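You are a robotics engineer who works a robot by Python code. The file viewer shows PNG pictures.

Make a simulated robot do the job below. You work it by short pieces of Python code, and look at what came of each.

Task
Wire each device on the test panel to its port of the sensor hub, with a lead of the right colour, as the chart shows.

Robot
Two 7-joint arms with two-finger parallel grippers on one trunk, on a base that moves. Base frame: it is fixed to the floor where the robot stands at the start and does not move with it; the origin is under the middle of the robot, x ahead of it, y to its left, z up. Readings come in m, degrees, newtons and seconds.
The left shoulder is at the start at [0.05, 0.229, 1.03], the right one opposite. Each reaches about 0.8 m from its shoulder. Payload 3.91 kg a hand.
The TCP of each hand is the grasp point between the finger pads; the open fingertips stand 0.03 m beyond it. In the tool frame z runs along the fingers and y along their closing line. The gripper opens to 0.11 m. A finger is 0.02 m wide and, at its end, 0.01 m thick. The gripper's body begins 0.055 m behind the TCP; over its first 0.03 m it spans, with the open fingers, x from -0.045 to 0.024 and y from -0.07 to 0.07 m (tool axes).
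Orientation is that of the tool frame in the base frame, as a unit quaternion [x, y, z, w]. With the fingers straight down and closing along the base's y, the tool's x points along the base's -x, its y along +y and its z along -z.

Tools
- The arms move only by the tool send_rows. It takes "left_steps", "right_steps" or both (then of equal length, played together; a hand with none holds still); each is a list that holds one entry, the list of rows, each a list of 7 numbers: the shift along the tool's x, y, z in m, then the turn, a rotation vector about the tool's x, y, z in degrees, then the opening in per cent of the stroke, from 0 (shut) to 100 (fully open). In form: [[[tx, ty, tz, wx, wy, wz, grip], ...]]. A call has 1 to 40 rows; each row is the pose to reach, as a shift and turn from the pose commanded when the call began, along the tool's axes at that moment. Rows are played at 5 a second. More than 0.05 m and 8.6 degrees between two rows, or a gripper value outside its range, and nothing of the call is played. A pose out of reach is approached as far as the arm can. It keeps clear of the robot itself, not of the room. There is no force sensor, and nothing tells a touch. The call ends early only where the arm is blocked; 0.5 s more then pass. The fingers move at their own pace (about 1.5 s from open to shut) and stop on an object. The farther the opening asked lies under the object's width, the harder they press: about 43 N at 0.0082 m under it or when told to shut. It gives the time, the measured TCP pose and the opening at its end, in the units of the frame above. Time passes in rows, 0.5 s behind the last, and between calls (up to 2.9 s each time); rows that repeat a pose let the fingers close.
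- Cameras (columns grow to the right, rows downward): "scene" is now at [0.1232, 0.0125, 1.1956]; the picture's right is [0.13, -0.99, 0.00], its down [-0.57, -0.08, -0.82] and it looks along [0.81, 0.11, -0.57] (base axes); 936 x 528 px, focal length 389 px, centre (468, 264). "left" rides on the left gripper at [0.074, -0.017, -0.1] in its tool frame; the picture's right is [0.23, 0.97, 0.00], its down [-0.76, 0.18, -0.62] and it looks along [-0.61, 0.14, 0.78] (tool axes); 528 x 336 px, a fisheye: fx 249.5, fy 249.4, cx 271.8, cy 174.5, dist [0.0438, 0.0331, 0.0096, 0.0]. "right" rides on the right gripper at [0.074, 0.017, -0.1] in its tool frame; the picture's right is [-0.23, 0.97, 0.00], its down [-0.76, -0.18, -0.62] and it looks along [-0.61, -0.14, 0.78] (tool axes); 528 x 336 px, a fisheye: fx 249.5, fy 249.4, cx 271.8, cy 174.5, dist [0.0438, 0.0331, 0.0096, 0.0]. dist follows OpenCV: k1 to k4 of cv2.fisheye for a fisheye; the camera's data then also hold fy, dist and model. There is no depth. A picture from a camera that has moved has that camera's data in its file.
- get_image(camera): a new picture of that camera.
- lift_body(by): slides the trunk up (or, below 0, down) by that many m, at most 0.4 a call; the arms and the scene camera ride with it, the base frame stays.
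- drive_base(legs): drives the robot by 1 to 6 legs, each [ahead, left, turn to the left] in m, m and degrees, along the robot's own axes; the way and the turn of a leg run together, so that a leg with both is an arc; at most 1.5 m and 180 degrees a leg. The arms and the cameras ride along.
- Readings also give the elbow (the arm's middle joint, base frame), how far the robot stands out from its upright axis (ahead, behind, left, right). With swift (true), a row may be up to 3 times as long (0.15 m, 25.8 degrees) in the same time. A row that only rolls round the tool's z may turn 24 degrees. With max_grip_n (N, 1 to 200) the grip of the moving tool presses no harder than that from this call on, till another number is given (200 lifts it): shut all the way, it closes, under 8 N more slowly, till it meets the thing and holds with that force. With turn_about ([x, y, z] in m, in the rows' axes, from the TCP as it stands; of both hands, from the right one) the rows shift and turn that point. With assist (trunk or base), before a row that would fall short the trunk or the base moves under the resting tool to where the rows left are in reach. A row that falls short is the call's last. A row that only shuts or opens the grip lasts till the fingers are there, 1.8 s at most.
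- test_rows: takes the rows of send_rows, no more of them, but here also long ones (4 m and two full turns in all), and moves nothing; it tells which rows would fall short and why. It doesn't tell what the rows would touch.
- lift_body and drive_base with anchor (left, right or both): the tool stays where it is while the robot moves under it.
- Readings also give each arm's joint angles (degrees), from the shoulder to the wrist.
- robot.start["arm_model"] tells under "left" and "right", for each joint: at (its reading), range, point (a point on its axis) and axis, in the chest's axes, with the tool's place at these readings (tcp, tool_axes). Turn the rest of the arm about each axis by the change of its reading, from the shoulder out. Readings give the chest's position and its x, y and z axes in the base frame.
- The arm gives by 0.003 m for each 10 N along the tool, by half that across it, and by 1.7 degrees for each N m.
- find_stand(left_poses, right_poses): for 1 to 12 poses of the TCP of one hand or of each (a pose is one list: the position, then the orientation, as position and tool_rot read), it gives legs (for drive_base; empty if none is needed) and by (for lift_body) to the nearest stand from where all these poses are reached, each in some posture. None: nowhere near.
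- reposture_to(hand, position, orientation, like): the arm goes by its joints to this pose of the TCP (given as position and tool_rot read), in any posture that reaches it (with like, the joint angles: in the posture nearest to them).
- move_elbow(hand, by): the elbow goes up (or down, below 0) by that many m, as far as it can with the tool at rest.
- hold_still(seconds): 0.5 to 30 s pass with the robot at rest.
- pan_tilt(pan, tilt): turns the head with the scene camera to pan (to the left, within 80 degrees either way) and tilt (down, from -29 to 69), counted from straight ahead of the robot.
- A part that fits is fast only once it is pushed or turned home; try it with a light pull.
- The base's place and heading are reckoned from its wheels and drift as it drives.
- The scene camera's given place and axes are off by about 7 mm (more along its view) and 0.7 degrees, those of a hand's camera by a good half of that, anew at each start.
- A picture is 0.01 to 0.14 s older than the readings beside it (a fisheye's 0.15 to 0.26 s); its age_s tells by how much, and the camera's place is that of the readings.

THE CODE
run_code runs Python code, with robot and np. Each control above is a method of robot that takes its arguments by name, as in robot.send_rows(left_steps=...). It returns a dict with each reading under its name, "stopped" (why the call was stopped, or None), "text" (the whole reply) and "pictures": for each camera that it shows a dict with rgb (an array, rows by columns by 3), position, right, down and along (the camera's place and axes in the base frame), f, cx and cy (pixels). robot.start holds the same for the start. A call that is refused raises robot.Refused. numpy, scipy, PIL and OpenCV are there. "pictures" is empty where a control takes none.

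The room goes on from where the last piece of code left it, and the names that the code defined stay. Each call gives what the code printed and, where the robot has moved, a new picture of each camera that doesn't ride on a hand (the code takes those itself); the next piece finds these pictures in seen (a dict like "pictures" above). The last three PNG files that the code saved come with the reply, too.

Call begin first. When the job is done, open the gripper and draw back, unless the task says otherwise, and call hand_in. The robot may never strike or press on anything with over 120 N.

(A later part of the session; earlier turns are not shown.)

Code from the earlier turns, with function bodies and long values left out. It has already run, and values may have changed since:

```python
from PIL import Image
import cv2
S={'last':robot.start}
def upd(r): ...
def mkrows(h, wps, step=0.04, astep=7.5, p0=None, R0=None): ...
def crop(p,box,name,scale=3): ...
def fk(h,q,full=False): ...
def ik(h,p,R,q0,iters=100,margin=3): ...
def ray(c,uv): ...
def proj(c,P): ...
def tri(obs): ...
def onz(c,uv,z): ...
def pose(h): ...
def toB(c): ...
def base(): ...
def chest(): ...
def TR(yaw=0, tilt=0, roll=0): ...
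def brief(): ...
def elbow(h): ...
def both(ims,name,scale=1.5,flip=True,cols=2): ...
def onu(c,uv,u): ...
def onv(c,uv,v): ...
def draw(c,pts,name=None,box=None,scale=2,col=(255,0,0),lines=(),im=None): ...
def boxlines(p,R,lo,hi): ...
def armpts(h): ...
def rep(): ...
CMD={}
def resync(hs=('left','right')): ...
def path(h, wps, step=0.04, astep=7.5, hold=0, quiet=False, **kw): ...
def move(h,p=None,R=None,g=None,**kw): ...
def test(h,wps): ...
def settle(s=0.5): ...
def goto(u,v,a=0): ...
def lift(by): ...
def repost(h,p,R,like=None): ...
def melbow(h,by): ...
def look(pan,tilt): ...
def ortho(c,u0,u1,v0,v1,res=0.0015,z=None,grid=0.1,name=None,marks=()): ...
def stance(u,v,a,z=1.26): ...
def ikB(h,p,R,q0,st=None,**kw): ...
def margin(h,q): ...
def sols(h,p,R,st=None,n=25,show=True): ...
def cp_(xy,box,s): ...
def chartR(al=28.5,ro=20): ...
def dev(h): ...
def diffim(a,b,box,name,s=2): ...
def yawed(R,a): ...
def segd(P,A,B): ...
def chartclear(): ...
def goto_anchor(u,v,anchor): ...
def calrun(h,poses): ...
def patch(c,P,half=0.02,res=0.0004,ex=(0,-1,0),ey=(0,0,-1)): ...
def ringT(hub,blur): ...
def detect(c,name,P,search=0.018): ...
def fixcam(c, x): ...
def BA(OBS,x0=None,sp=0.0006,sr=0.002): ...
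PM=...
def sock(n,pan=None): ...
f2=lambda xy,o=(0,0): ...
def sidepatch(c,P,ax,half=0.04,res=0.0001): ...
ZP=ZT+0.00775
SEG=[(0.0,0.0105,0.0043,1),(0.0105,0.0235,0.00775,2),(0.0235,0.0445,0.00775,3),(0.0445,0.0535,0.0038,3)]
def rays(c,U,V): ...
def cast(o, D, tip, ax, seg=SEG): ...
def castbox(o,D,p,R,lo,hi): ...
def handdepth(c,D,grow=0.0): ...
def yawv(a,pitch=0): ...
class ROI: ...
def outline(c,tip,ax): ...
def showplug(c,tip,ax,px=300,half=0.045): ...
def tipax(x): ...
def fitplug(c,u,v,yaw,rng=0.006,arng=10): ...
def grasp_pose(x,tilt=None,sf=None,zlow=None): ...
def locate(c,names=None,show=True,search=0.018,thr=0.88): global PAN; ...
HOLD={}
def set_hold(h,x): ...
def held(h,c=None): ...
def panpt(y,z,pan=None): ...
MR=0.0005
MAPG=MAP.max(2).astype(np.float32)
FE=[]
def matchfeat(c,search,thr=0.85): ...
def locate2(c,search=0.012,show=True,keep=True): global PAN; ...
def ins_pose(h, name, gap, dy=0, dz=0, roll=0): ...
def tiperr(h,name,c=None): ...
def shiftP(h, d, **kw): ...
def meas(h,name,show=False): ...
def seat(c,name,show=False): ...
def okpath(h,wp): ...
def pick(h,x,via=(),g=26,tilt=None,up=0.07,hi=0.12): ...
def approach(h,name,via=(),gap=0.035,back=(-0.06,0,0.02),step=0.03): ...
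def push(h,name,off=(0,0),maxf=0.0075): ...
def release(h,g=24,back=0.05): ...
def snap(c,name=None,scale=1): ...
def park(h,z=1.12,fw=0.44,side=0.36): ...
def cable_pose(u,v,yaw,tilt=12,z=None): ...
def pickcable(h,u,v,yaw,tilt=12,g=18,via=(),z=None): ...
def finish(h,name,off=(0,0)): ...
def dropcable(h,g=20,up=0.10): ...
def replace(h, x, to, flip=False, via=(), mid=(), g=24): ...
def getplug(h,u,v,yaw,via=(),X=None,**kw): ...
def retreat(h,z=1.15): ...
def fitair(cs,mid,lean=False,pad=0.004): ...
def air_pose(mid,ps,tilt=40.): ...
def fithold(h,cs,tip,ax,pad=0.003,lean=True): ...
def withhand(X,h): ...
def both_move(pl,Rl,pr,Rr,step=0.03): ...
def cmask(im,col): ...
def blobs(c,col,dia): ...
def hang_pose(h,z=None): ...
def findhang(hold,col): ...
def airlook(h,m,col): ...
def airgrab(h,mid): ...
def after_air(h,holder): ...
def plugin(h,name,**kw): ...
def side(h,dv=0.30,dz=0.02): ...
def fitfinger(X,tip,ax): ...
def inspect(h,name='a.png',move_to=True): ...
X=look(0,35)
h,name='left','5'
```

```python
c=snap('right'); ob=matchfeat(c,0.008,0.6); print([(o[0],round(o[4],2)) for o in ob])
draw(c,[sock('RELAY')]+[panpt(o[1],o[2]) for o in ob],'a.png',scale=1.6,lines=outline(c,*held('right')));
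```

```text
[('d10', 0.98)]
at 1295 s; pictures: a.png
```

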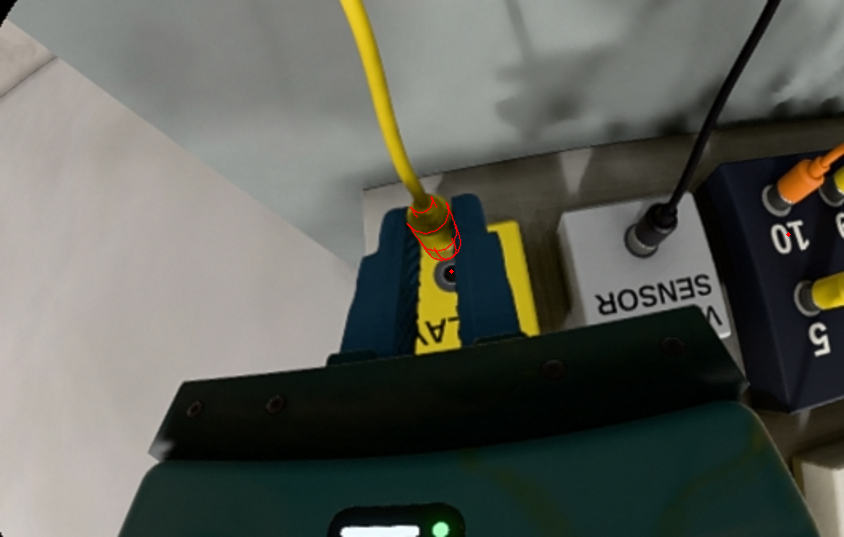

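```python
def handdepth(c,D,grow=0.0):
    t=np.full(len(D),np.inf)
    if 'tcp' not in c: return t
    w=c['w']/2; g=grow
    for lo,hi in [((-0.01-g,w-g,-0.055),(0.01+g,w+0.01+g,0.03+g)),((-0.01-g,-w-0.01-g,-0.055),(0.01+g,-w+g,0.03+g)),
                  ((-0.011-g,w-g,-0.055),(0.011+g,w+0.015+g,0.003+g)),((-0.011-g,-w-0.015-g,-0.055),(0.011+g,-w+g,0.003+g)),((-0.025,-0.056,-0.12),(0.022,0.056,-0.056))]:
        t=np.minimum(t,castbox(c['position'],D,c['tcp'],c['R'],lo,hi))
    return t
ob=matchfeat(c,0.008,0.6); print([(o[0],round(o[4],2)) for o in ob])
e,ok=meas('right','RELAY',True); print(e*1000)
if ok and finish('right','RELAY'): retreat('right',1.18)
```

```text
[('tVAC', 0.79), ('tVAC', 0.77), ('tVAC', 0.83), ('d5', 0.99), ('d10', 0.98)]
locate2: only 2
[-34.5754   2.8214  -0.4331]
at 1295 s; pictures: scene
```

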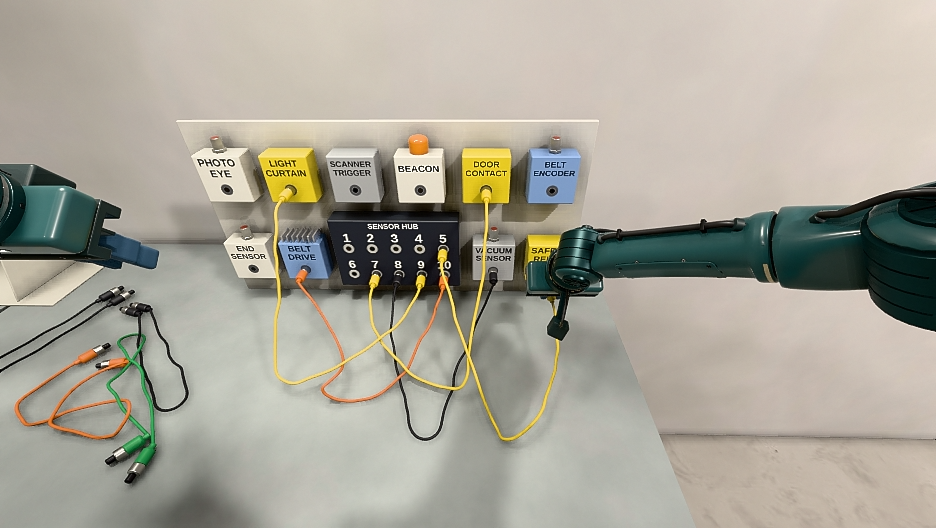

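```python
for n,(y,z) in PM.items():
    if not n.isdigit():
        for dy in (-0.024,-0.012,0,0.012,0.024):
            zz=z+0.0295+(0.008 if n=='BEACON' else 0); k=int(0.0065/MR); ix=int(round((0.36-y-dy)/MR)); iy=int(round((1.20-zz)/MR))
            if MAPG[iy-k:iy+k+1,ix-k:ix+k+1].std()>35: FE.append(('s'+n,y+dy,zz,0.0065))
ob=matchfeat(c,0.006,0.8); print([(o[0],round(o[4],2)) for o in ob])
e,ok=meas('right','RELAY',True); print(e*1000)
if ok and np.abs(e[1:]).max()<0.005 and finish('right','RELAY'): retreat('right',1.18)
```

```text
[('tVAC', 0.83), ('d5', 0.99), ('d10', 0.98), ('sVAC', 0.97), ('sVAC', 0.97), ('sVAC', 0.97), ('sVAC', 0.97), ('sVAC', 0.96), ('sRELAY', 0.96)]
panel [ 0.8892 -0.5375  0.0012 -0.546 ] (7, 7, 0.07)
[-33.8255   2.4956  -2.7715]
[[-3.1, -0.6, 0.6], [1.3, -0.2, 0.4, 0.7], [3.2, -0.1, 0.3, 1.8], [5.2, -0.1, 0.2, 2.8], [6.6, -0.1, 0.1, 4.4], [9.1, -0.3, 0.4, 4.9], [11.0, -0.2, 0.0, 6.0], [11.3, -0.2, 0.2, 8.7]]
HOME (array([-1.5,  1.2,  0.4]), array([-0.16,  0.2 ,  0.18]), 0.0147)
pull [11.6 -0.4 -0.4] (array([1.5, 1.2, 0.1]), array([-0.16, -0.17,  0.33]), 0.0147)
rest [11.1 -0.6 -0.3] (array([-0.9,  1.2,  0.3]), array([-0.2 , -0.02,  0.17]), 0.0147)
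at 1314 s; pictures: scene
```

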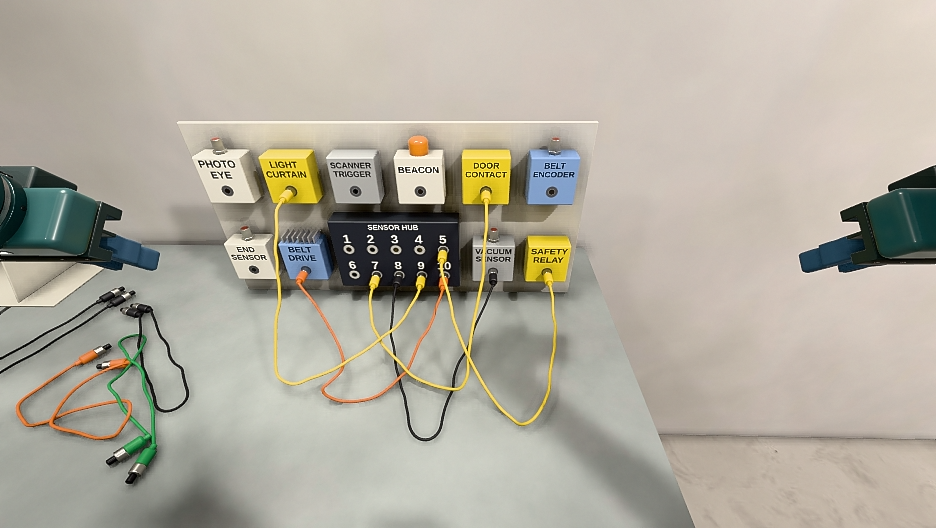

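```python
goto(0.19,-0.10,0); X=look(10,40); locate2(X)
ortho(X,0.48,0.96,-0.28,0.42,res=0.0007,name='a.png',z=ZP-0.002,grid=0.05);
```

```text
panel [ 0.8896 -0.5425  0.     -0.5608] (80, 80, 0.06)
at 1321 s; pictures: scene, a.png
```

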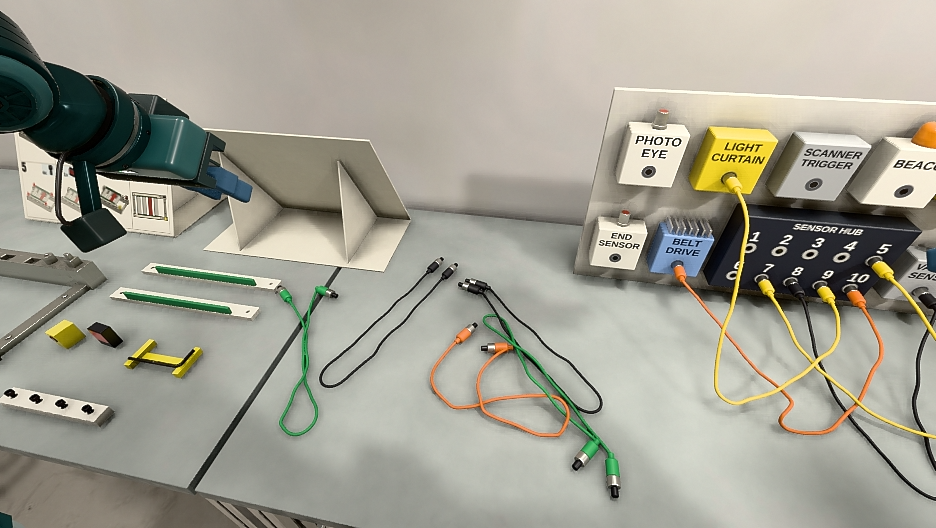

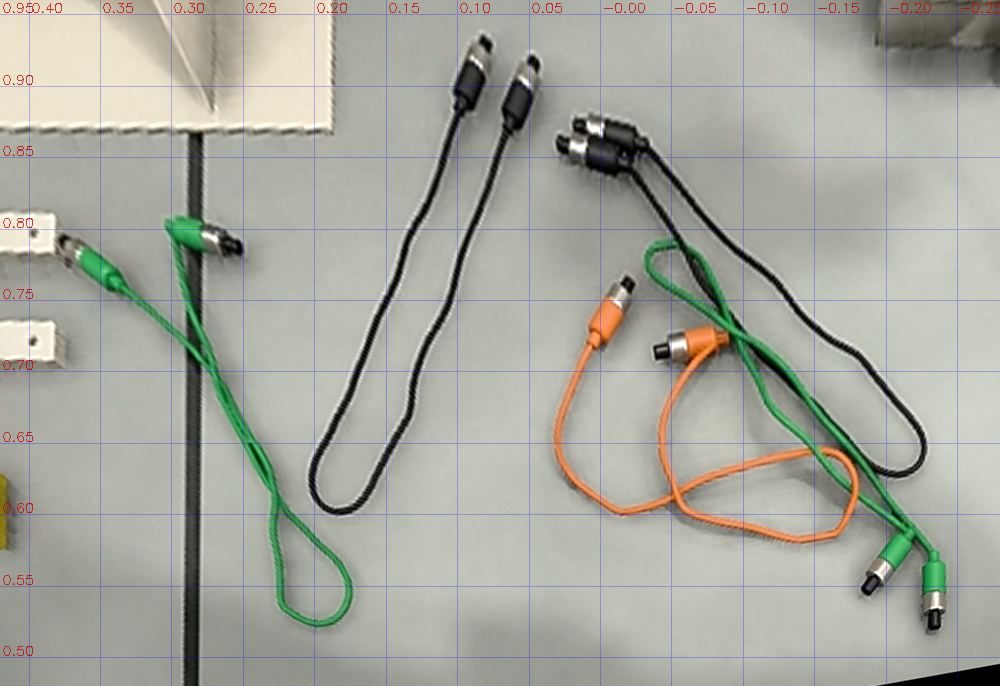

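```python
if getplug('left',0.895,0.055,-18,X=X,g=24):
    import shutil; shutil.copy('b.png','c.png')
    p,R=hang_pose('left')
    wp=[([0.80,0.08,1.10],TR(-12,45)),([0.72,0.10,1.30],TR(-10,58)),([0.68,0.09,1.46],TR(-10,75)),([0.66,0.07,1.56],TR(-10,82)),(p,R)]
    if okpath('left',wp):
        path('left',wp,step=0.016); upd(robot.pan_tilt(pan=0,tilt=35)); settle(30); settle(5)
        m=findhang('left','black'); print(m); m=airlook('right',m,'black')
```

```text
plug [  0.8892   0.0554 -21.4363] 36.7
at [-1.2 -0.4  0.2] width 0.0143 elbow [0.53 0.23 1.17]
hold [-23.8   0.   48.1] width 0.0143
pred [416. 346.] [(array([412., 352.]), np.int32(220)), (array([418., 329.]), np.int32(250))]
[ 0.6491 -0.0352  1.0131]
hang [ 0.6463 -0.0358  1.0167] [ 0.0054  0.0004 -1.    ]
at 1382 s; pictures: scene, c.png, b.png
```

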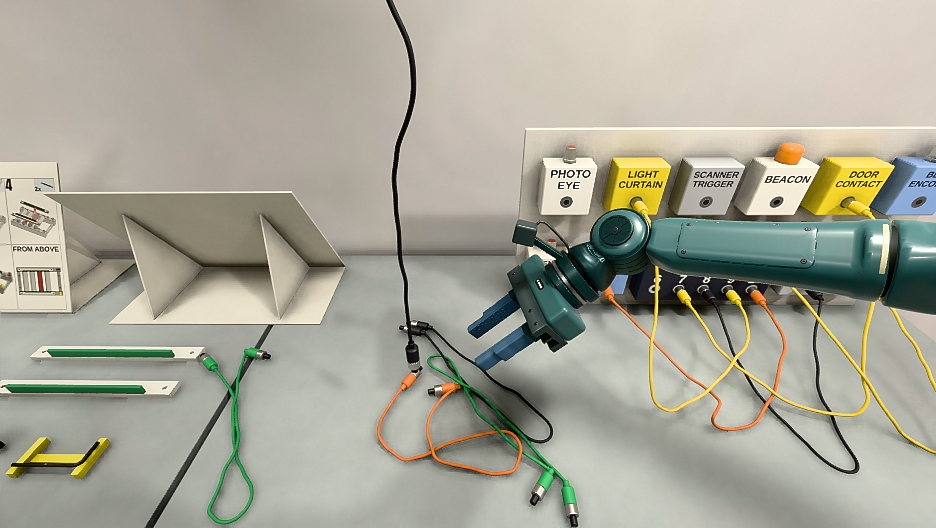

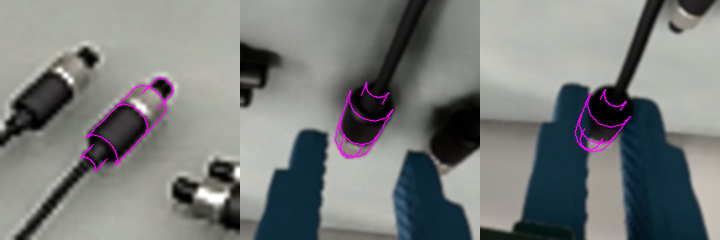

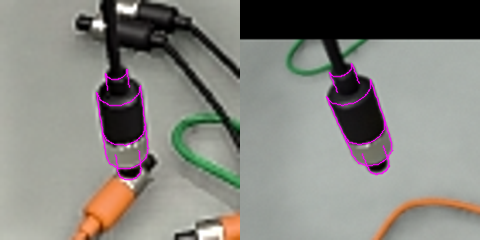

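```python
def take_and_inspect(h,holder,m):
    if not(airgrab(h,m) and after_air(h,holder) and inspect(h,'a.png')): return False
    move(h,*side(h,0.14),step=0.035); move(holder,*side(holder,0.16),step=0.035); move(h,*side(h,0.30),step=0.035)
    inspect(holder,'b.png'); move(holder,*side(holder,0.10),step=0.035); move(h,*side(h,0.15),step=0.035)
    Image.fromarray(np.hstack([np.array(Image.open(n)) for n in ('a.png','b.png')])).save('a.png'); os.remove('b.png'); return True
import os
take_and_inspect('right','left',m)
goto(0.10,-0.10,0); goto(0.10,-0.37,0); goto(0.16,-0.37,0); X=look(0,35); locate2(X)
```

```text
width 0.0144 err [ 0.9  0.3 -0. ]
right hold [-24.9   0.   47.1] -> [-24.4   0.   47.3] tilt 40.5 finger [-0.6  0.   0.6]
left hold [-23.8   0.   48.1] -> [-24.1   0.   48.3] tilt 40.7 finger [0.6 0.  0.4]
panel [ 0.8885 -0.5425  0.0001 -0.5945] (99, 99, 0.07)
at 1426 s; pictures: scene, a.png
```

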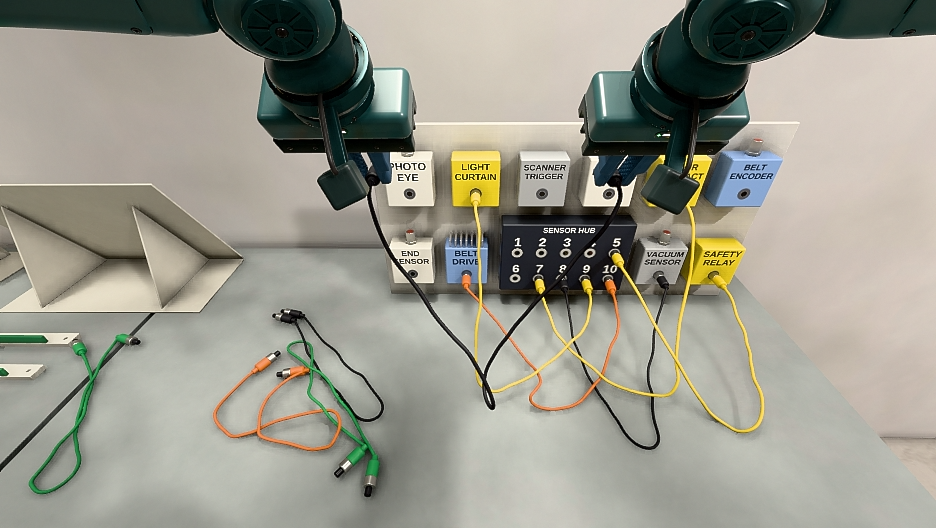

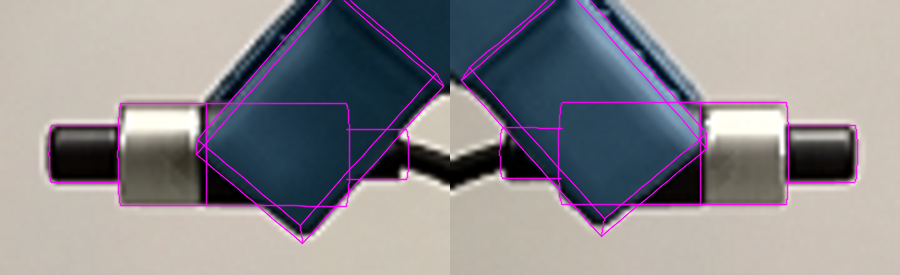

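```python
both_move([0.70,-0.24,1.14],TR(0,40),[0.70,-0.52,1.16],TR(0,40))
if plugin('right','2',back=(-0.05,0,0.04)):
    v1=S['view']; plugin('left','END',back=(-0.05,0,0.04)); both([v1,S['view']],'a.png',1,flip=False)
```

```text
panel [ 0.8885 -0.5427  0.0006 -0.7151] (41, 41, 0.12)
tip [-34.1   0.1   1. ] elbow [ 0.5  -0.7   1.28]
[[-2.6, 0.1, 0.0], [1.3, -0.1, 0.7, 0.7], [2.6, -0.2, 0.7, 2.4], [4.6, -0.1, 0.8, 3.4], [5.5, -0.2, 0.8, 5.5], [8.7, -0.2, 0.7, 5.3], [10.6, -0.1, 0.7, 6.4], [10.6, -0.1, 0.7, 9.4]]
HOME (array([0.4, 0.4, 1.1]), array([-0.05, -0.33, -0.04]), 0.0144)
pull [10.5 -0.5  0.2] (array([2.8, 0.2, 0.5]), array([-0.16, -0.71,  0.09]), 0.0144)
rest [10.6 -0.5  0.2] (array([0.5, 0.3, 0.7]), array([-0.2 , -0.3 ,  0.03]), 0.0144)
panel [ 0.8876 -0.542  -0.0008 -0.4426] (13, 13, 0.12)
tip [-35.3  -1.5  -0.2] elbow [ 0.5  -0.05  1.24]
[[-3.6, 0.5, -0.4], [1.0, 0.1, 0.9, 1.0], [2.6, 0.1, 0.9, 2.4], [4.8, 0.2, 1.1, 3.2], [5.9, 0.3, 1.3, 5.1], [9.8, 0.4, 1.4, 4.2], [10.0, 0.3, 1.0, 7.0], [9.8, 0.3, 1.0, 10.2]]
HOME (array([-0.7, -0.5,  0.3]), array([-0.01, -0.13, -0.29]), 0.0142)
pull [ 9.6 -0.4  1.4] (array([ 2.3, -0.3, -0. ]), array([ 0.05, -0.4 , -0.25]), 0.0142)
rest [10.  -0.6  1. ] (array([-0. , -0.5,  0.2]), array([-0.05, -0.12, -0.19]), 0.0142)
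at 1470 s; pictures: scene, a.png
```

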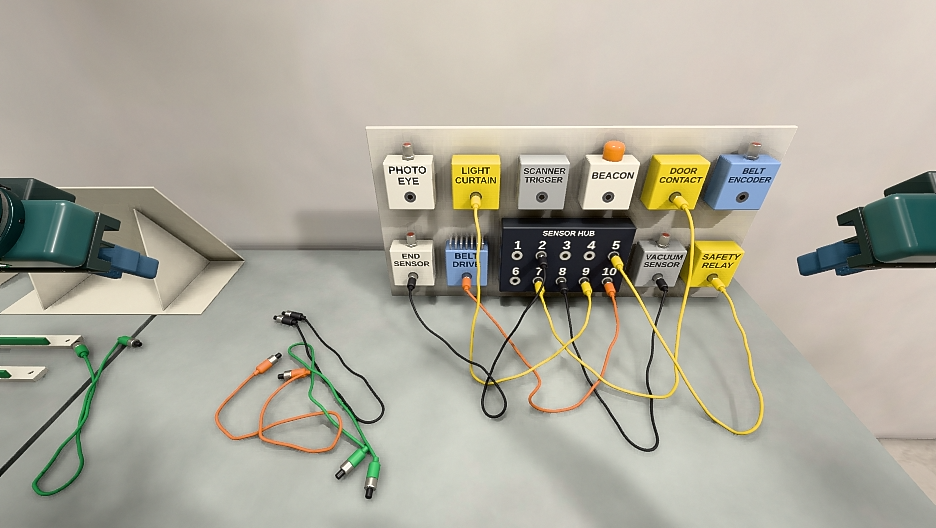

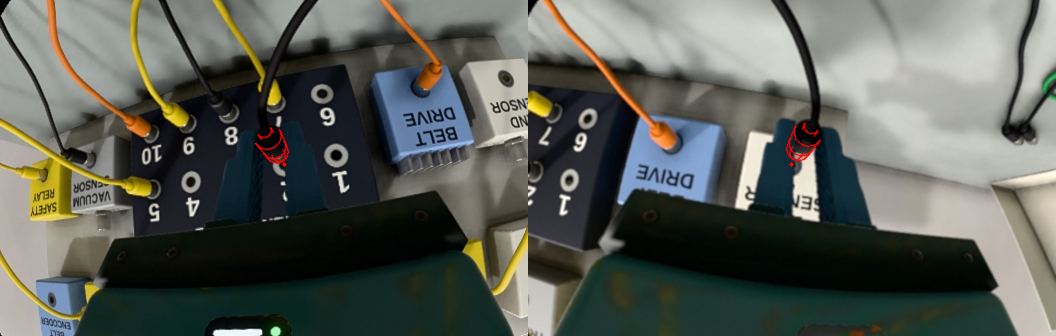

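```python
path('left',[park('left',1.22,0.42,0.38)]); path('right',[park('right',1.22,0.42,0.38)])
goto(0.12,-0.37,0); goto(0.12,0.42,0); X=look(-10,38); locate2(X)
ortho(X,0.68,0.90,0.18,0.46,res=0.0005,name='a.png',z=ZP,grid=0.05);
```

```text
panel [ 0.8946 -0.5415 -0.0005 -0.5584] (19, 19, 0.07)
at 1483 s; pictures: scene, a.png
```

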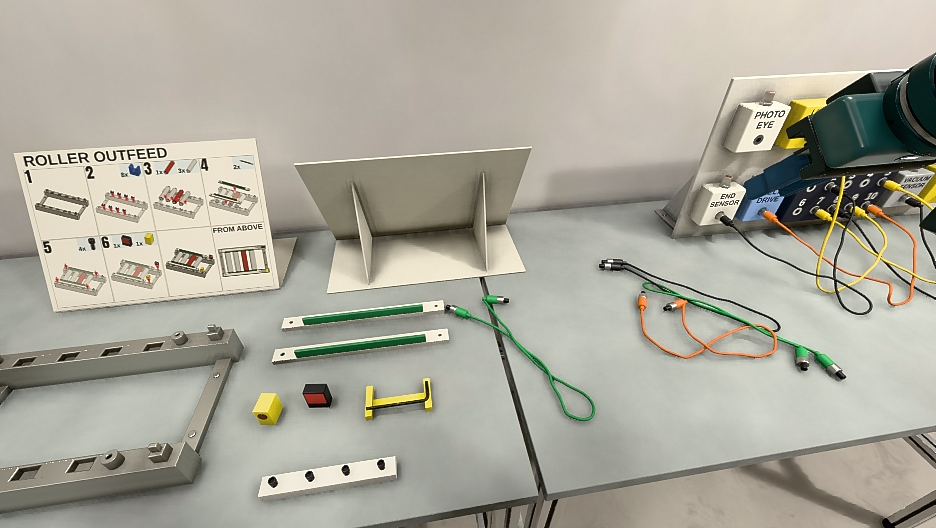

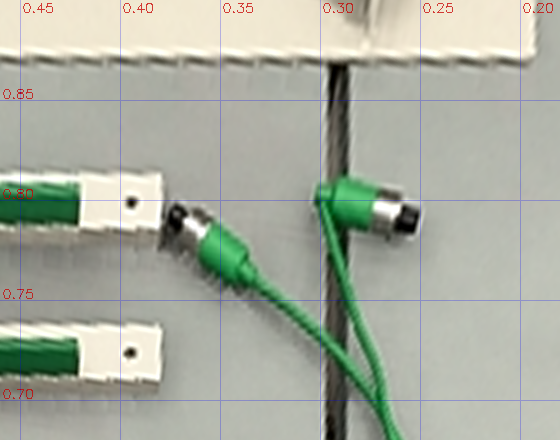

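```python
if getplug('right',0.777,0.354,50,X=X,g=21,via=[([0.68,0.22,1.10],TR(35,40))]):
    shutil.copy('b.png','c.png')
    wp=[([0.73,0.27,1.05],TR(40,42)),([0.68,0.20,1.28],TR(25,55)),([0.65,0.18,1.47],TR(10,75)),([0.62,0.20,1.62],TR(10,85))]
    if okpath('right',wp): path('right',wp,step=0.016,hold=2)
    os.remove('b.png'); brief()
```

```text
plug [ 0.7706  0.3549 61.0633] 48.8
at [-1.1  0.3  0.7] width 0.0144 elbow [0.46 0.1  1.14]
hold [-22.9   0.   48. ] width 0.0144
t 1502.6 stopped None base [0.1238 0.4306 0.5   ] chest z 1.2359 head [-9.9, 37.9]
  left [0.5472 0.8083 1.2187] yaw,tilt,roll [-0.1 40.1 -0.1] w 0.0265 q [138.4, 88.6, -111.6, 125.0, 82.7, -78.9, 36.8]
  right [0.6186 0.1987 1.6194] yaw,tilt,roll [10.1 84.9  0.2] w 0.0144 q [151.9, 46.1, -96.4, 85.3, 82.9, -59.7, 39.0]
at 1503 s; pictures: scene, c.png
```

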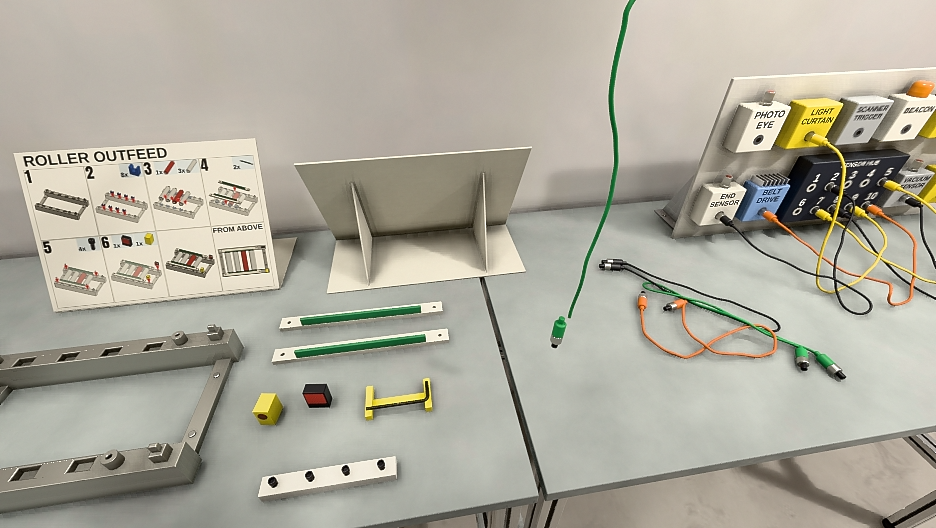

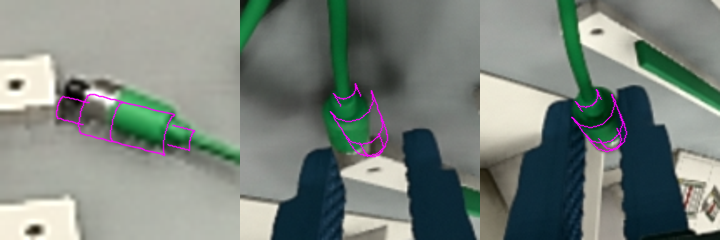

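```python
goto_anchor(0.12,0.27,'right'); p,R=hang_pose('right'); move('right',p,R,step=0.012); upd(robot.pan_tilt(pan=0,tilt=35)); settle(30); settle(5)
m=findhang('right','green'); print(m); m=airlook('left',m,'green')
```

```text
pred [529. 349.] [(array([533., 353.]), np.int32(232)), (array([799., 430.]), np.int32(172))]
[0.5755 0.1996 1.0224]
hang [0.5715 0.2006 1.0282] [-0.0029 -0.0014 -1.    ]
at 1553 s; pictures: scene, b.png
```

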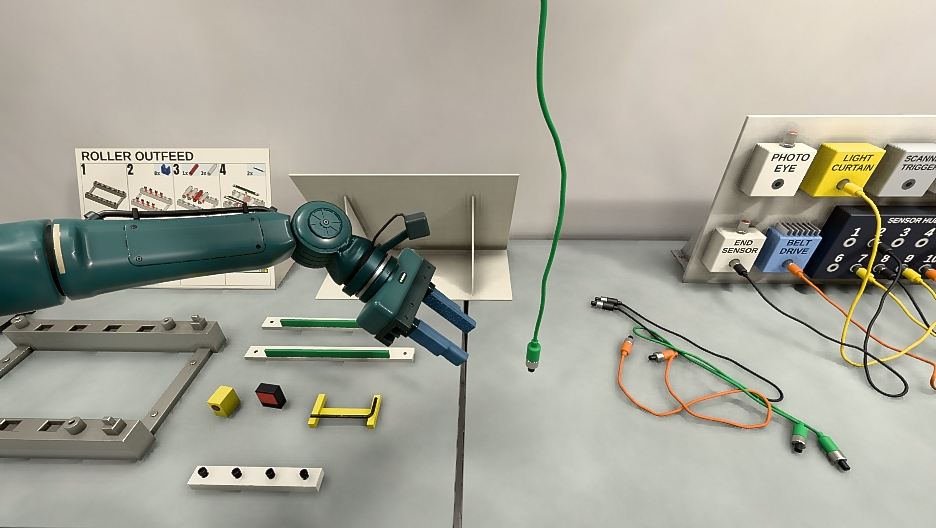

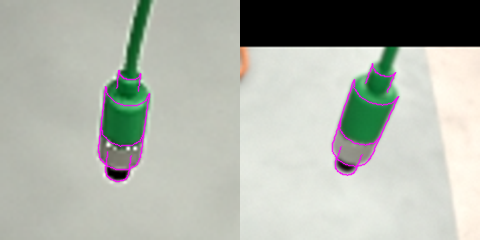

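```python
if take_and_inspect('left','right',m):
    goto(0.09,0.27,0); goto(0.09,-0.66,0); goto(0.16,-0.66,0); X=look(0,35); locate2(X)
```

```text
width 0.0142 err [-0.7  0.9 -0.4]
left hold [-25.7   0.   46.7] -> [-24.9   0.   47.6] tilt 41.5 finger [ 0.2  0.  -0.2]
right hold [-22.9   0.   48. ] -> [-24.3   0.   46.8] tilt 38.7 finger [0.4 0.  1. ]
panel [ 0.8918 -0.5379  0.0002 -0.4023] (88, 88, 0.07)
at 1602 s; pictures: scene, a.png
```

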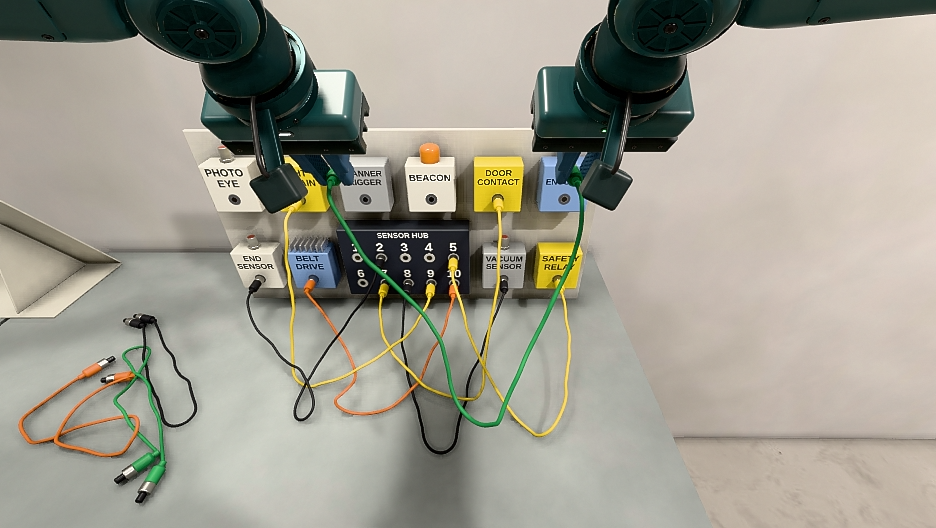

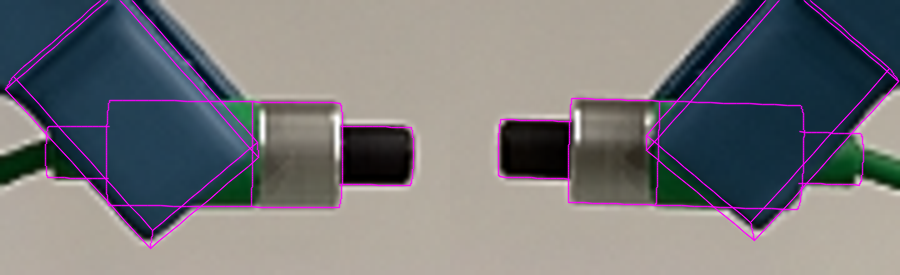

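```python
both_move([0.70,-0.53,1.16],TR(0,40),[0.72,-0.82,1.19],TR(0,40))
if plugin('left','3',back=(-0.05,0,0.04)):
    v1=S['view']; plugin('right','ENC',back=(-0.05,0,0.02)); both([v1,S['view']],'a.png',1,flip=False)
```

```text
panel [ 0.8914 -0.5377 -0.0001 -0.3649] (38, 38, 0.14)
tip [-34.   -0.9   0.6] elbow [ 0.51 -0.34  1.28]
[[-2.7, 0.1, 0.4], [0.9, -0.0, -0.1, 1.1], [2.8, -0.0, -0.2, 2.2], [4.6, 0.1, -0.2, 3.4], [5.5, -0.0, -0.1, 5.5], [9.2, -0.0, -0.1, 4.8], [10.4, -0.1, -0.1, 6.6], [10.4, 0.1, -0.1, 9.6]]
HOME (array([-1.2,  0.2,  1.2]), array([-0.02, -0.21, -0.04]), 0.0142)
pull [10.2 -0.9  0. ] (array([ 2.9, -0.3,  1. ]), array([ 0.02, -0.58,  0.  ]), 0.0142)
rest [10.3 -0.7 -0.1] (array([ 0.5, -0.4,  1.1]), array([-0.04, -0.31, -0.04]), 0.0142)
panel [ 0.8923 -0.5383  0.0018 -0.3533] (34, 34, 0.16)
tip [-35.9  -1.4  -0.7] elbow [ 0.48 -1.02  1.34]
[[-2.7, 0.2, 0.3], [1.3, -0.3, 0.9, 0.7], [3.5, -0.4, 0.8, 1.5], [4.3, -0.4, 0.9, 3.7], [6.1, -0.1, 1.0, 4.9], [10.2, -0.2, 1.0, 3.8], [10.8, -0.2, 0.8, 6.2], [10.5, -0.2, 0.8, 9.5]]
HOME (array([-3.5,  0.6,  3. ]), array([0.08, 0.2 , 0.19]), 0.0144)
pull [10.3 -0.6  0.4] (array([-0.5,  0.5,  2.7]), array([ 0.08, -0.43,  0.23]), 0.0144)
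rest [10.5 -0.5  0.4] (array([-2.9,  0.7,  2.8]), array([-0.05, -0.15,  0.04]), 0.0144)
at 1646 s; pictures: scene, a.png
```

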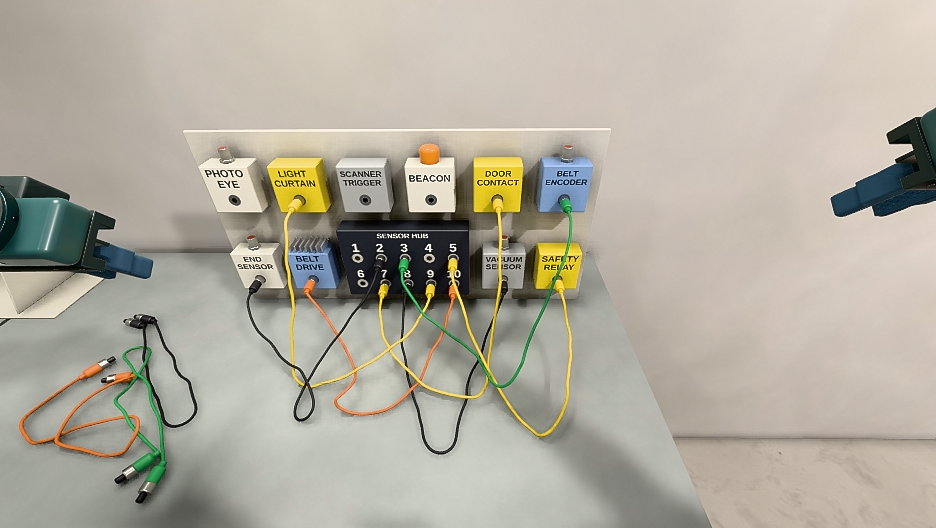

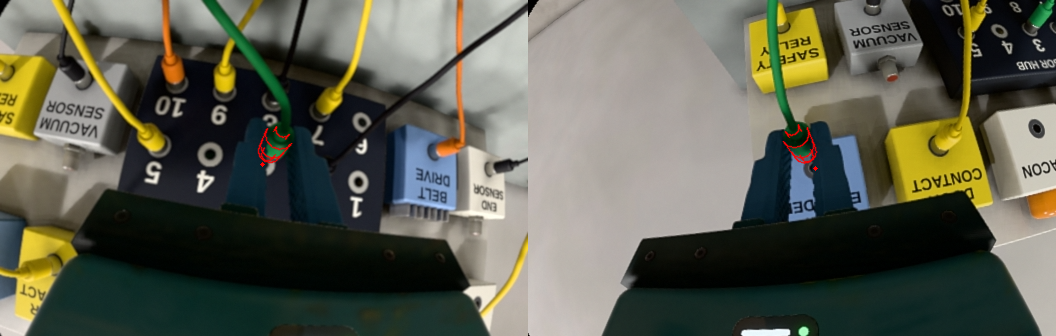

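```python
path('right',[park('right',1.22,0.42,0.38)]); path('left',[park('left',1.22,0.42,0.38)])
goto(0.16,-0.02,0); X=look(-5,42); locate2(X)
move('right',[0.58,-0.17,0.99],TR(20,8),g=100,hold=2); settle(); a=snap('right')
move('right',[0.70,-0.09,0.98],TR(20,8),hold=2); settle(); b=snap('right')
path('right',[park('right',1.18)])
A=ortho(a,0.52,0.72,-0.27,-0.03,res=0.0004,z=0.855,grid=0.05); B=ortho(b,0.66,0.86,-0.20,0.04,res=0.0004,z=0.855,grid=0.05)
n=min(len(A),len(B)); Image.fromarray(np.hstack([B[:n],A[:n]])).save('a.png')
```

```text
panel [ 0.8917 -0.5399  0.0002 -0.4962] (94, 94, 0.07)
at 1663 s; pictures: scene, a.png
```

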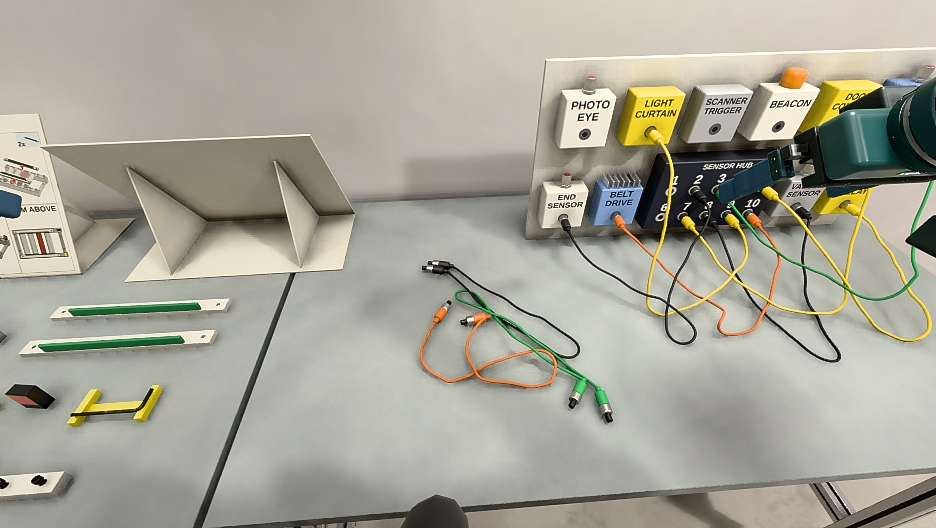

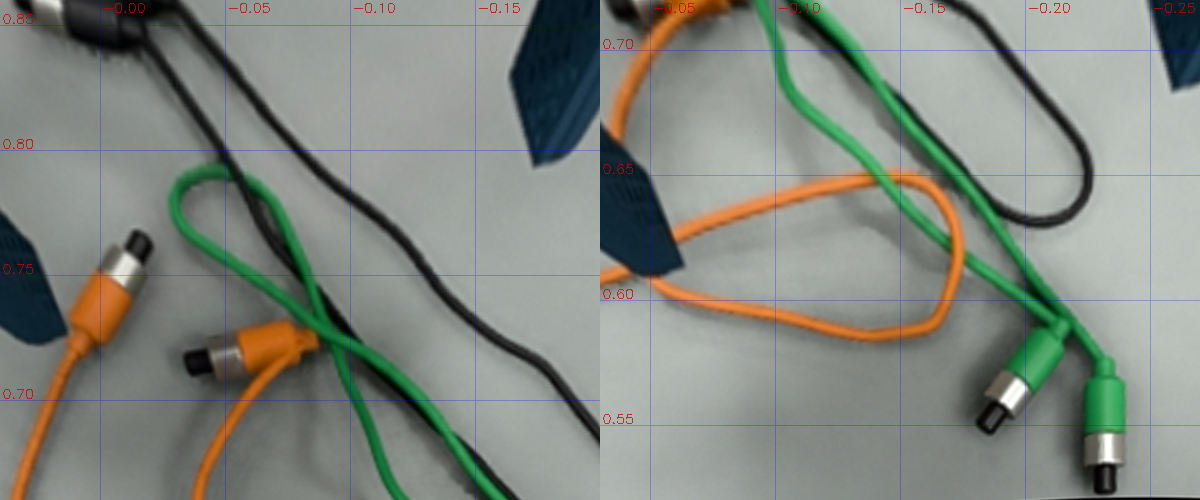

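```python
if pickcable('right',0.675,-0.211,33,g=17):
    path('right',[([0.60,-0.28,0.93],TR(35,12)),([0.56,-0.30,1.02],TR(35,20))],step=0.012,hold=2); a=snap('scene')
    path('right',[([0.60,-0.24,1.18],TR(30,35))],step=0.012,hold=2)
    crop(a,(380,220,740,500),'a.png',2)
```

```text
at [-1.1 -2.8  0.4] width 0.0029
at 1678 s; pictures: scene, a.png
```

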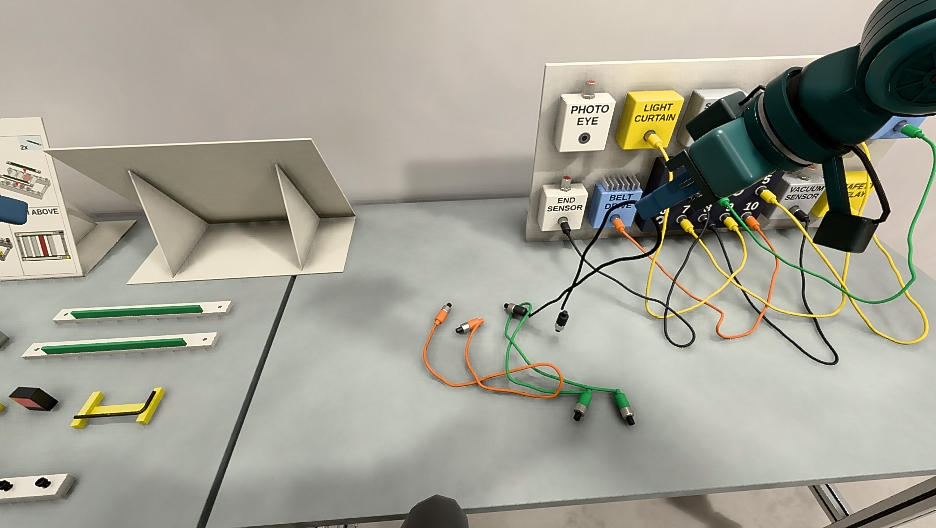

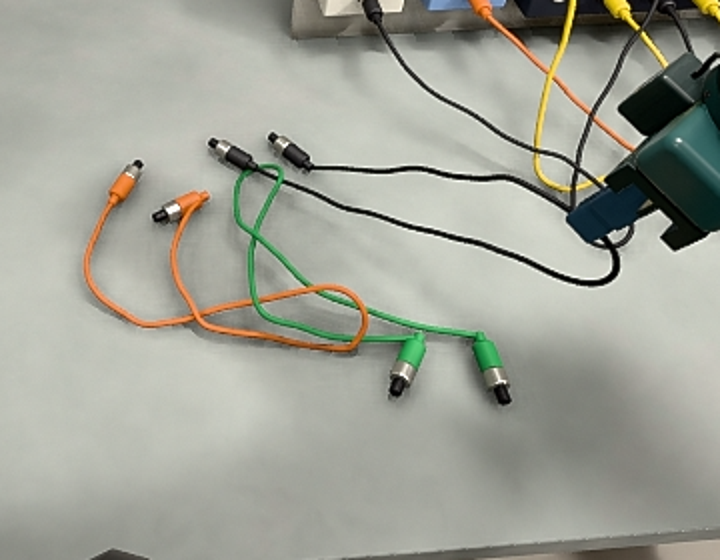

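```python
path('right',[([0.66,-0.13,1.28],TR(20,42))],step=0.012,hold=2); a=snap('scene')
path('right',[([0.66,-0.10,1.42],TR(10,55))],step=0.012,hold=4); b=snap('scene')
both([k['rgb'][200:480,390:690] for k in (a,b)],'a.png',2,flip=False)
```

```text
at 1687 s; pictures: scene, a.png
```

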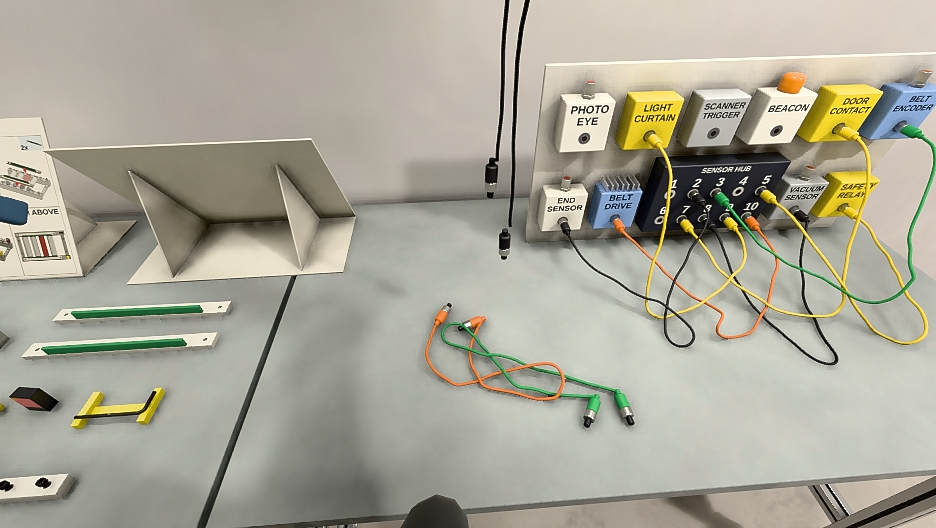

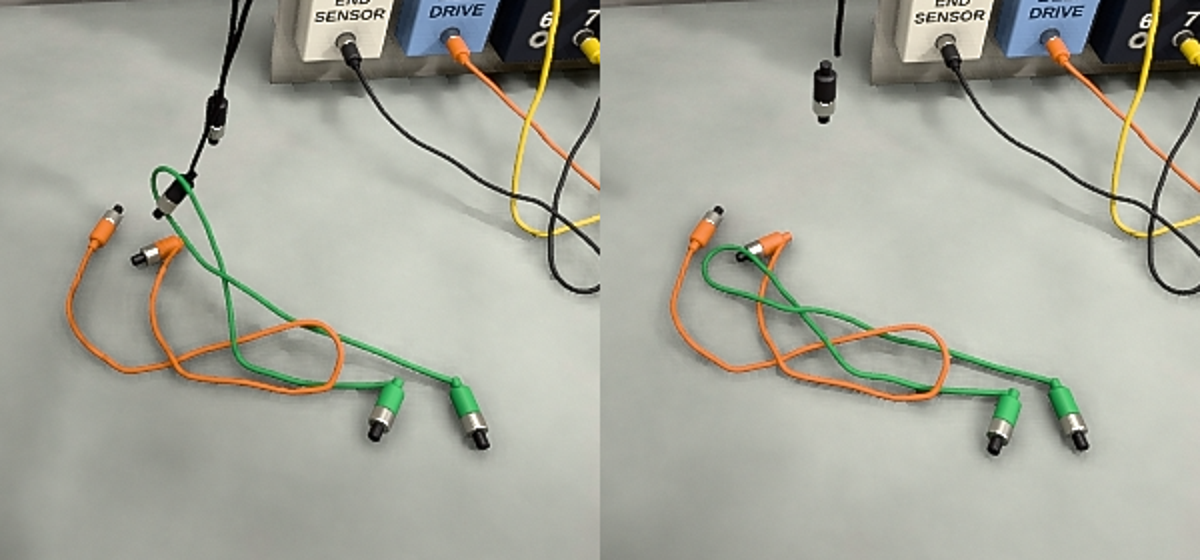

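```python
b=base(); move('right',[b[0]+0.44,b[1]-0.06,1.42],TR(-15,55),step=0.012); upd(robot.pan_tilt(pan=0,tilt=35)); settle(30)
X=snap('scene'); B=blobs(X,'black',8); B=[k for k in B if 480<k[0][0]<580 and k[0][1]>200]; print(B)
q=max(B,key=lambda k:k[0][1] if k[1]>120 else 0)[0]; m=onu(X,q,pose('right')[0][0]+0.01)-[0,0,0.007]; print(m)
m=airlook('left',m,'black'); c=snap('left','a.png',1.3)
```

```text
[(array([542.099 , 256.8328]), np.int32(293)), (array([529.843 , 334.3363]), np.int32(223))]
[ 0.6128 -0.0776  1.0679]
hang [ 0.6347 -0.0819  1.0454] [ 0.0102 -0.0078 -0.9999]
at 1728 s; pictures: scene, b.png, a.png
```

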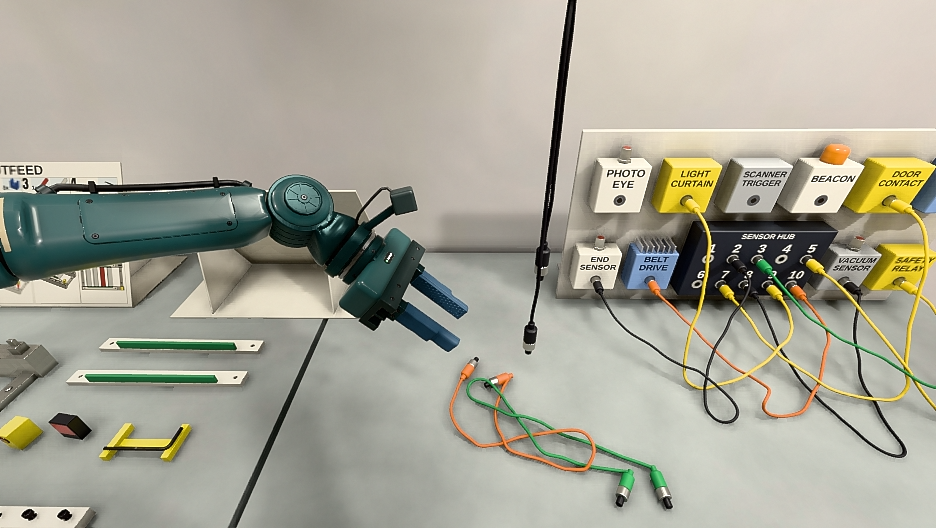

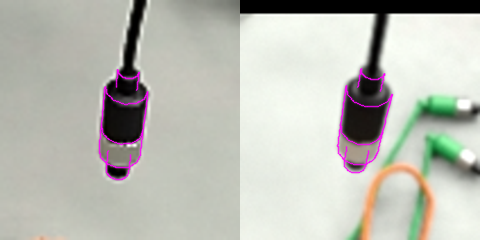

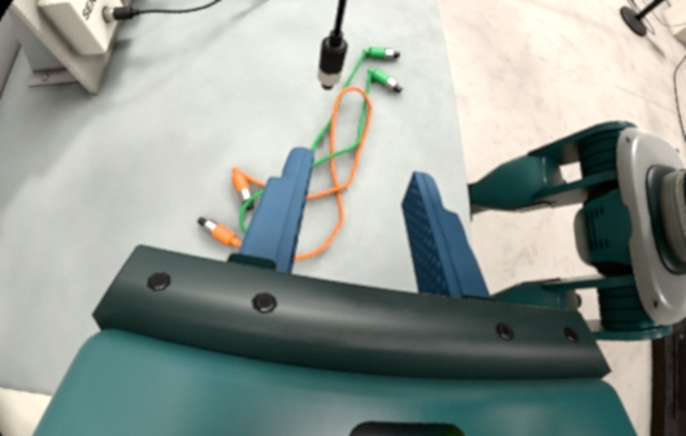

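```python
def swap_hang(h,holder):
    # h has taken a plug in the air; holder still has the cable's middle
    s=1 if h=='left' else -1; b=base(); p=CMD[h][0]
    move(holder,[p[0]+0.0,p[1]-s*0.17,p[2]+0.22],TR(0,40),step=0.02)
    path(h,[([p[0],p[1]+s*0.03,p[2]+0.08],TR(50*s,-10)),([p[0],p[1]+s*0.07,p[2]+0.22],TR(0,40))],step=0.02,astep=7)
    ph,Rh=hang_pose(h); pr=np.array([ph[0]-0.01,ph[1]-s*0.15,ph[2]-0.20])
    a=(ph,Rh,pr,TR(0,45)) if h=='left' else (pr,TR(0,45),ph,Rh)
    if not both_move(*a,step=0.02): return False
    settle(1); S['mid']=snap('scene'); move(holder,g=30,hold=3)
    move(holder,pr+[-0.03,-s*0.12,0.02],step=0.02); path(holder,[park(holder,1.22)]); return True
if airgrab('left',m) and swap_hang('left','right'):
    settle(30); settle(10); m=findhang('left','black'); print(m)
```

```text
width 0.0142 err [ 0.1 -1.1  1.8]
pred [424. 351.] [(array([425., 359.]), np.int32(235)), (array([313., 266.]), np.int32(188))]
[0.6159 0.0472 1.0207]
at 1793 s; pictures: scene
```

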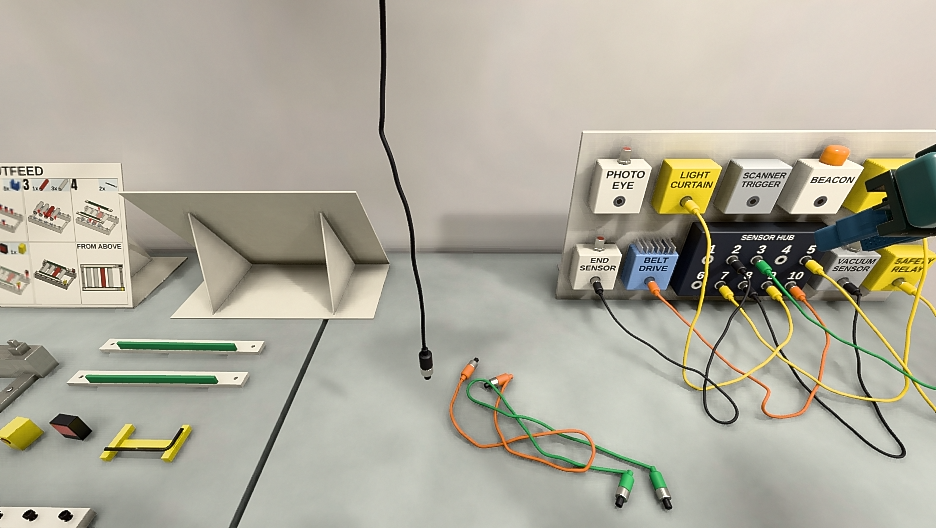

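```python
m0=m.copy(); m=airlook('right',m,'black'); shutil.copy('b.png','c.png')
if np.linalg.norm(m-m0)<0.025 and take_and_inspect('right','left',m):
    goto(0.09,-0.02,0); goto(0.09,-0.42,0); goto(0.16,-0.42,0); X=look(0,35); locate2(X)
```

```text
hang [0.6083 0.046  1.031 ] [-0.0018  0.0086 -1.    ]
width 0.0144 err [ 0.8 -0.8  0.2]
right hold [-25.4   0.   46.1] -> [-25.    0.   46.2] tilt 41.1 finger [-1.   0.  -0.6]
left hold [-22.8   0.   46.7] -> [-23.8   0.   48. ] tilt 41.1 finger [0.4 0.  1. ]
panel [ 0.8947 -0.5368  0.0002 -0.4056] (94, 94, 0.06)
at 1844 s; pictures: scene, c.png, a.png
```

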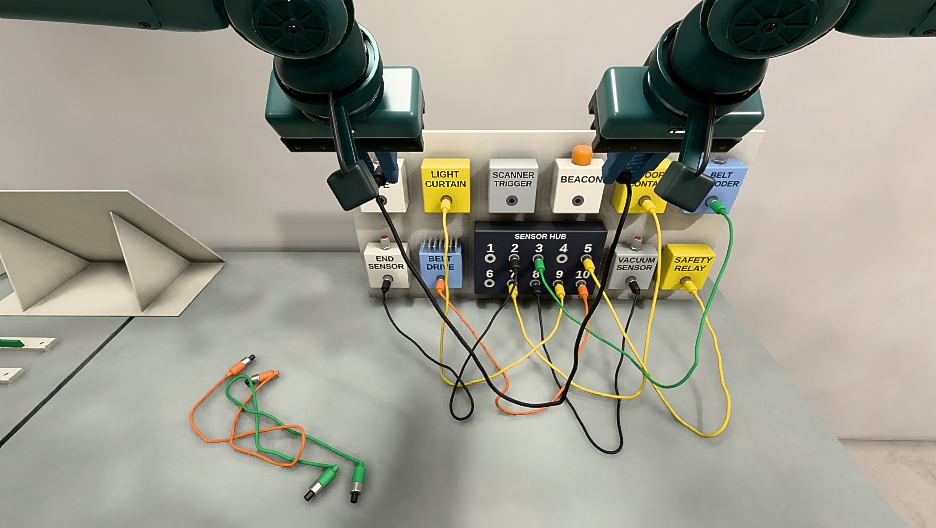

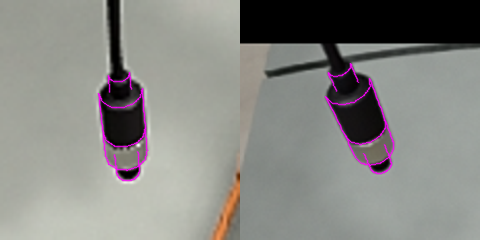

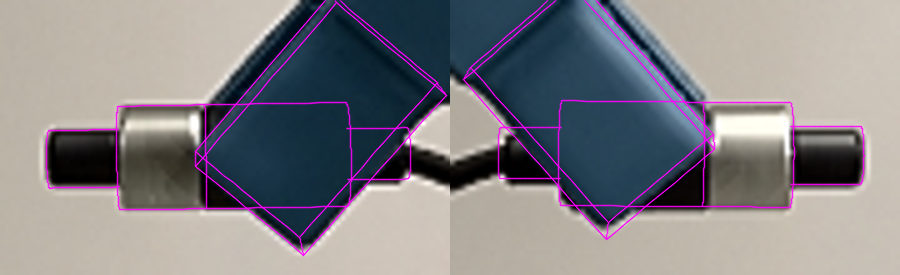

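```python
both_move([0.72,-0.26,1.19],TR(0,40),[0.72,-0.58,1.16],TR(0,40))
h,name='right','4'
if approach(h,name,back=(-0.035,0,0.05)):
    draw(S['c'],[sock(name)],'a.png',scale=1.3,lines=outline(S['c'],*held(h)));
```

```text
panel [ 0.8961 -0.5373  0.0014 -0.5426] (38, 36, 0.18)
tip [-36.1  -1.   -1.7] elbow [ 0.49 -0.77  1.28]
at 1850 s; pictures: scene, a.png
```

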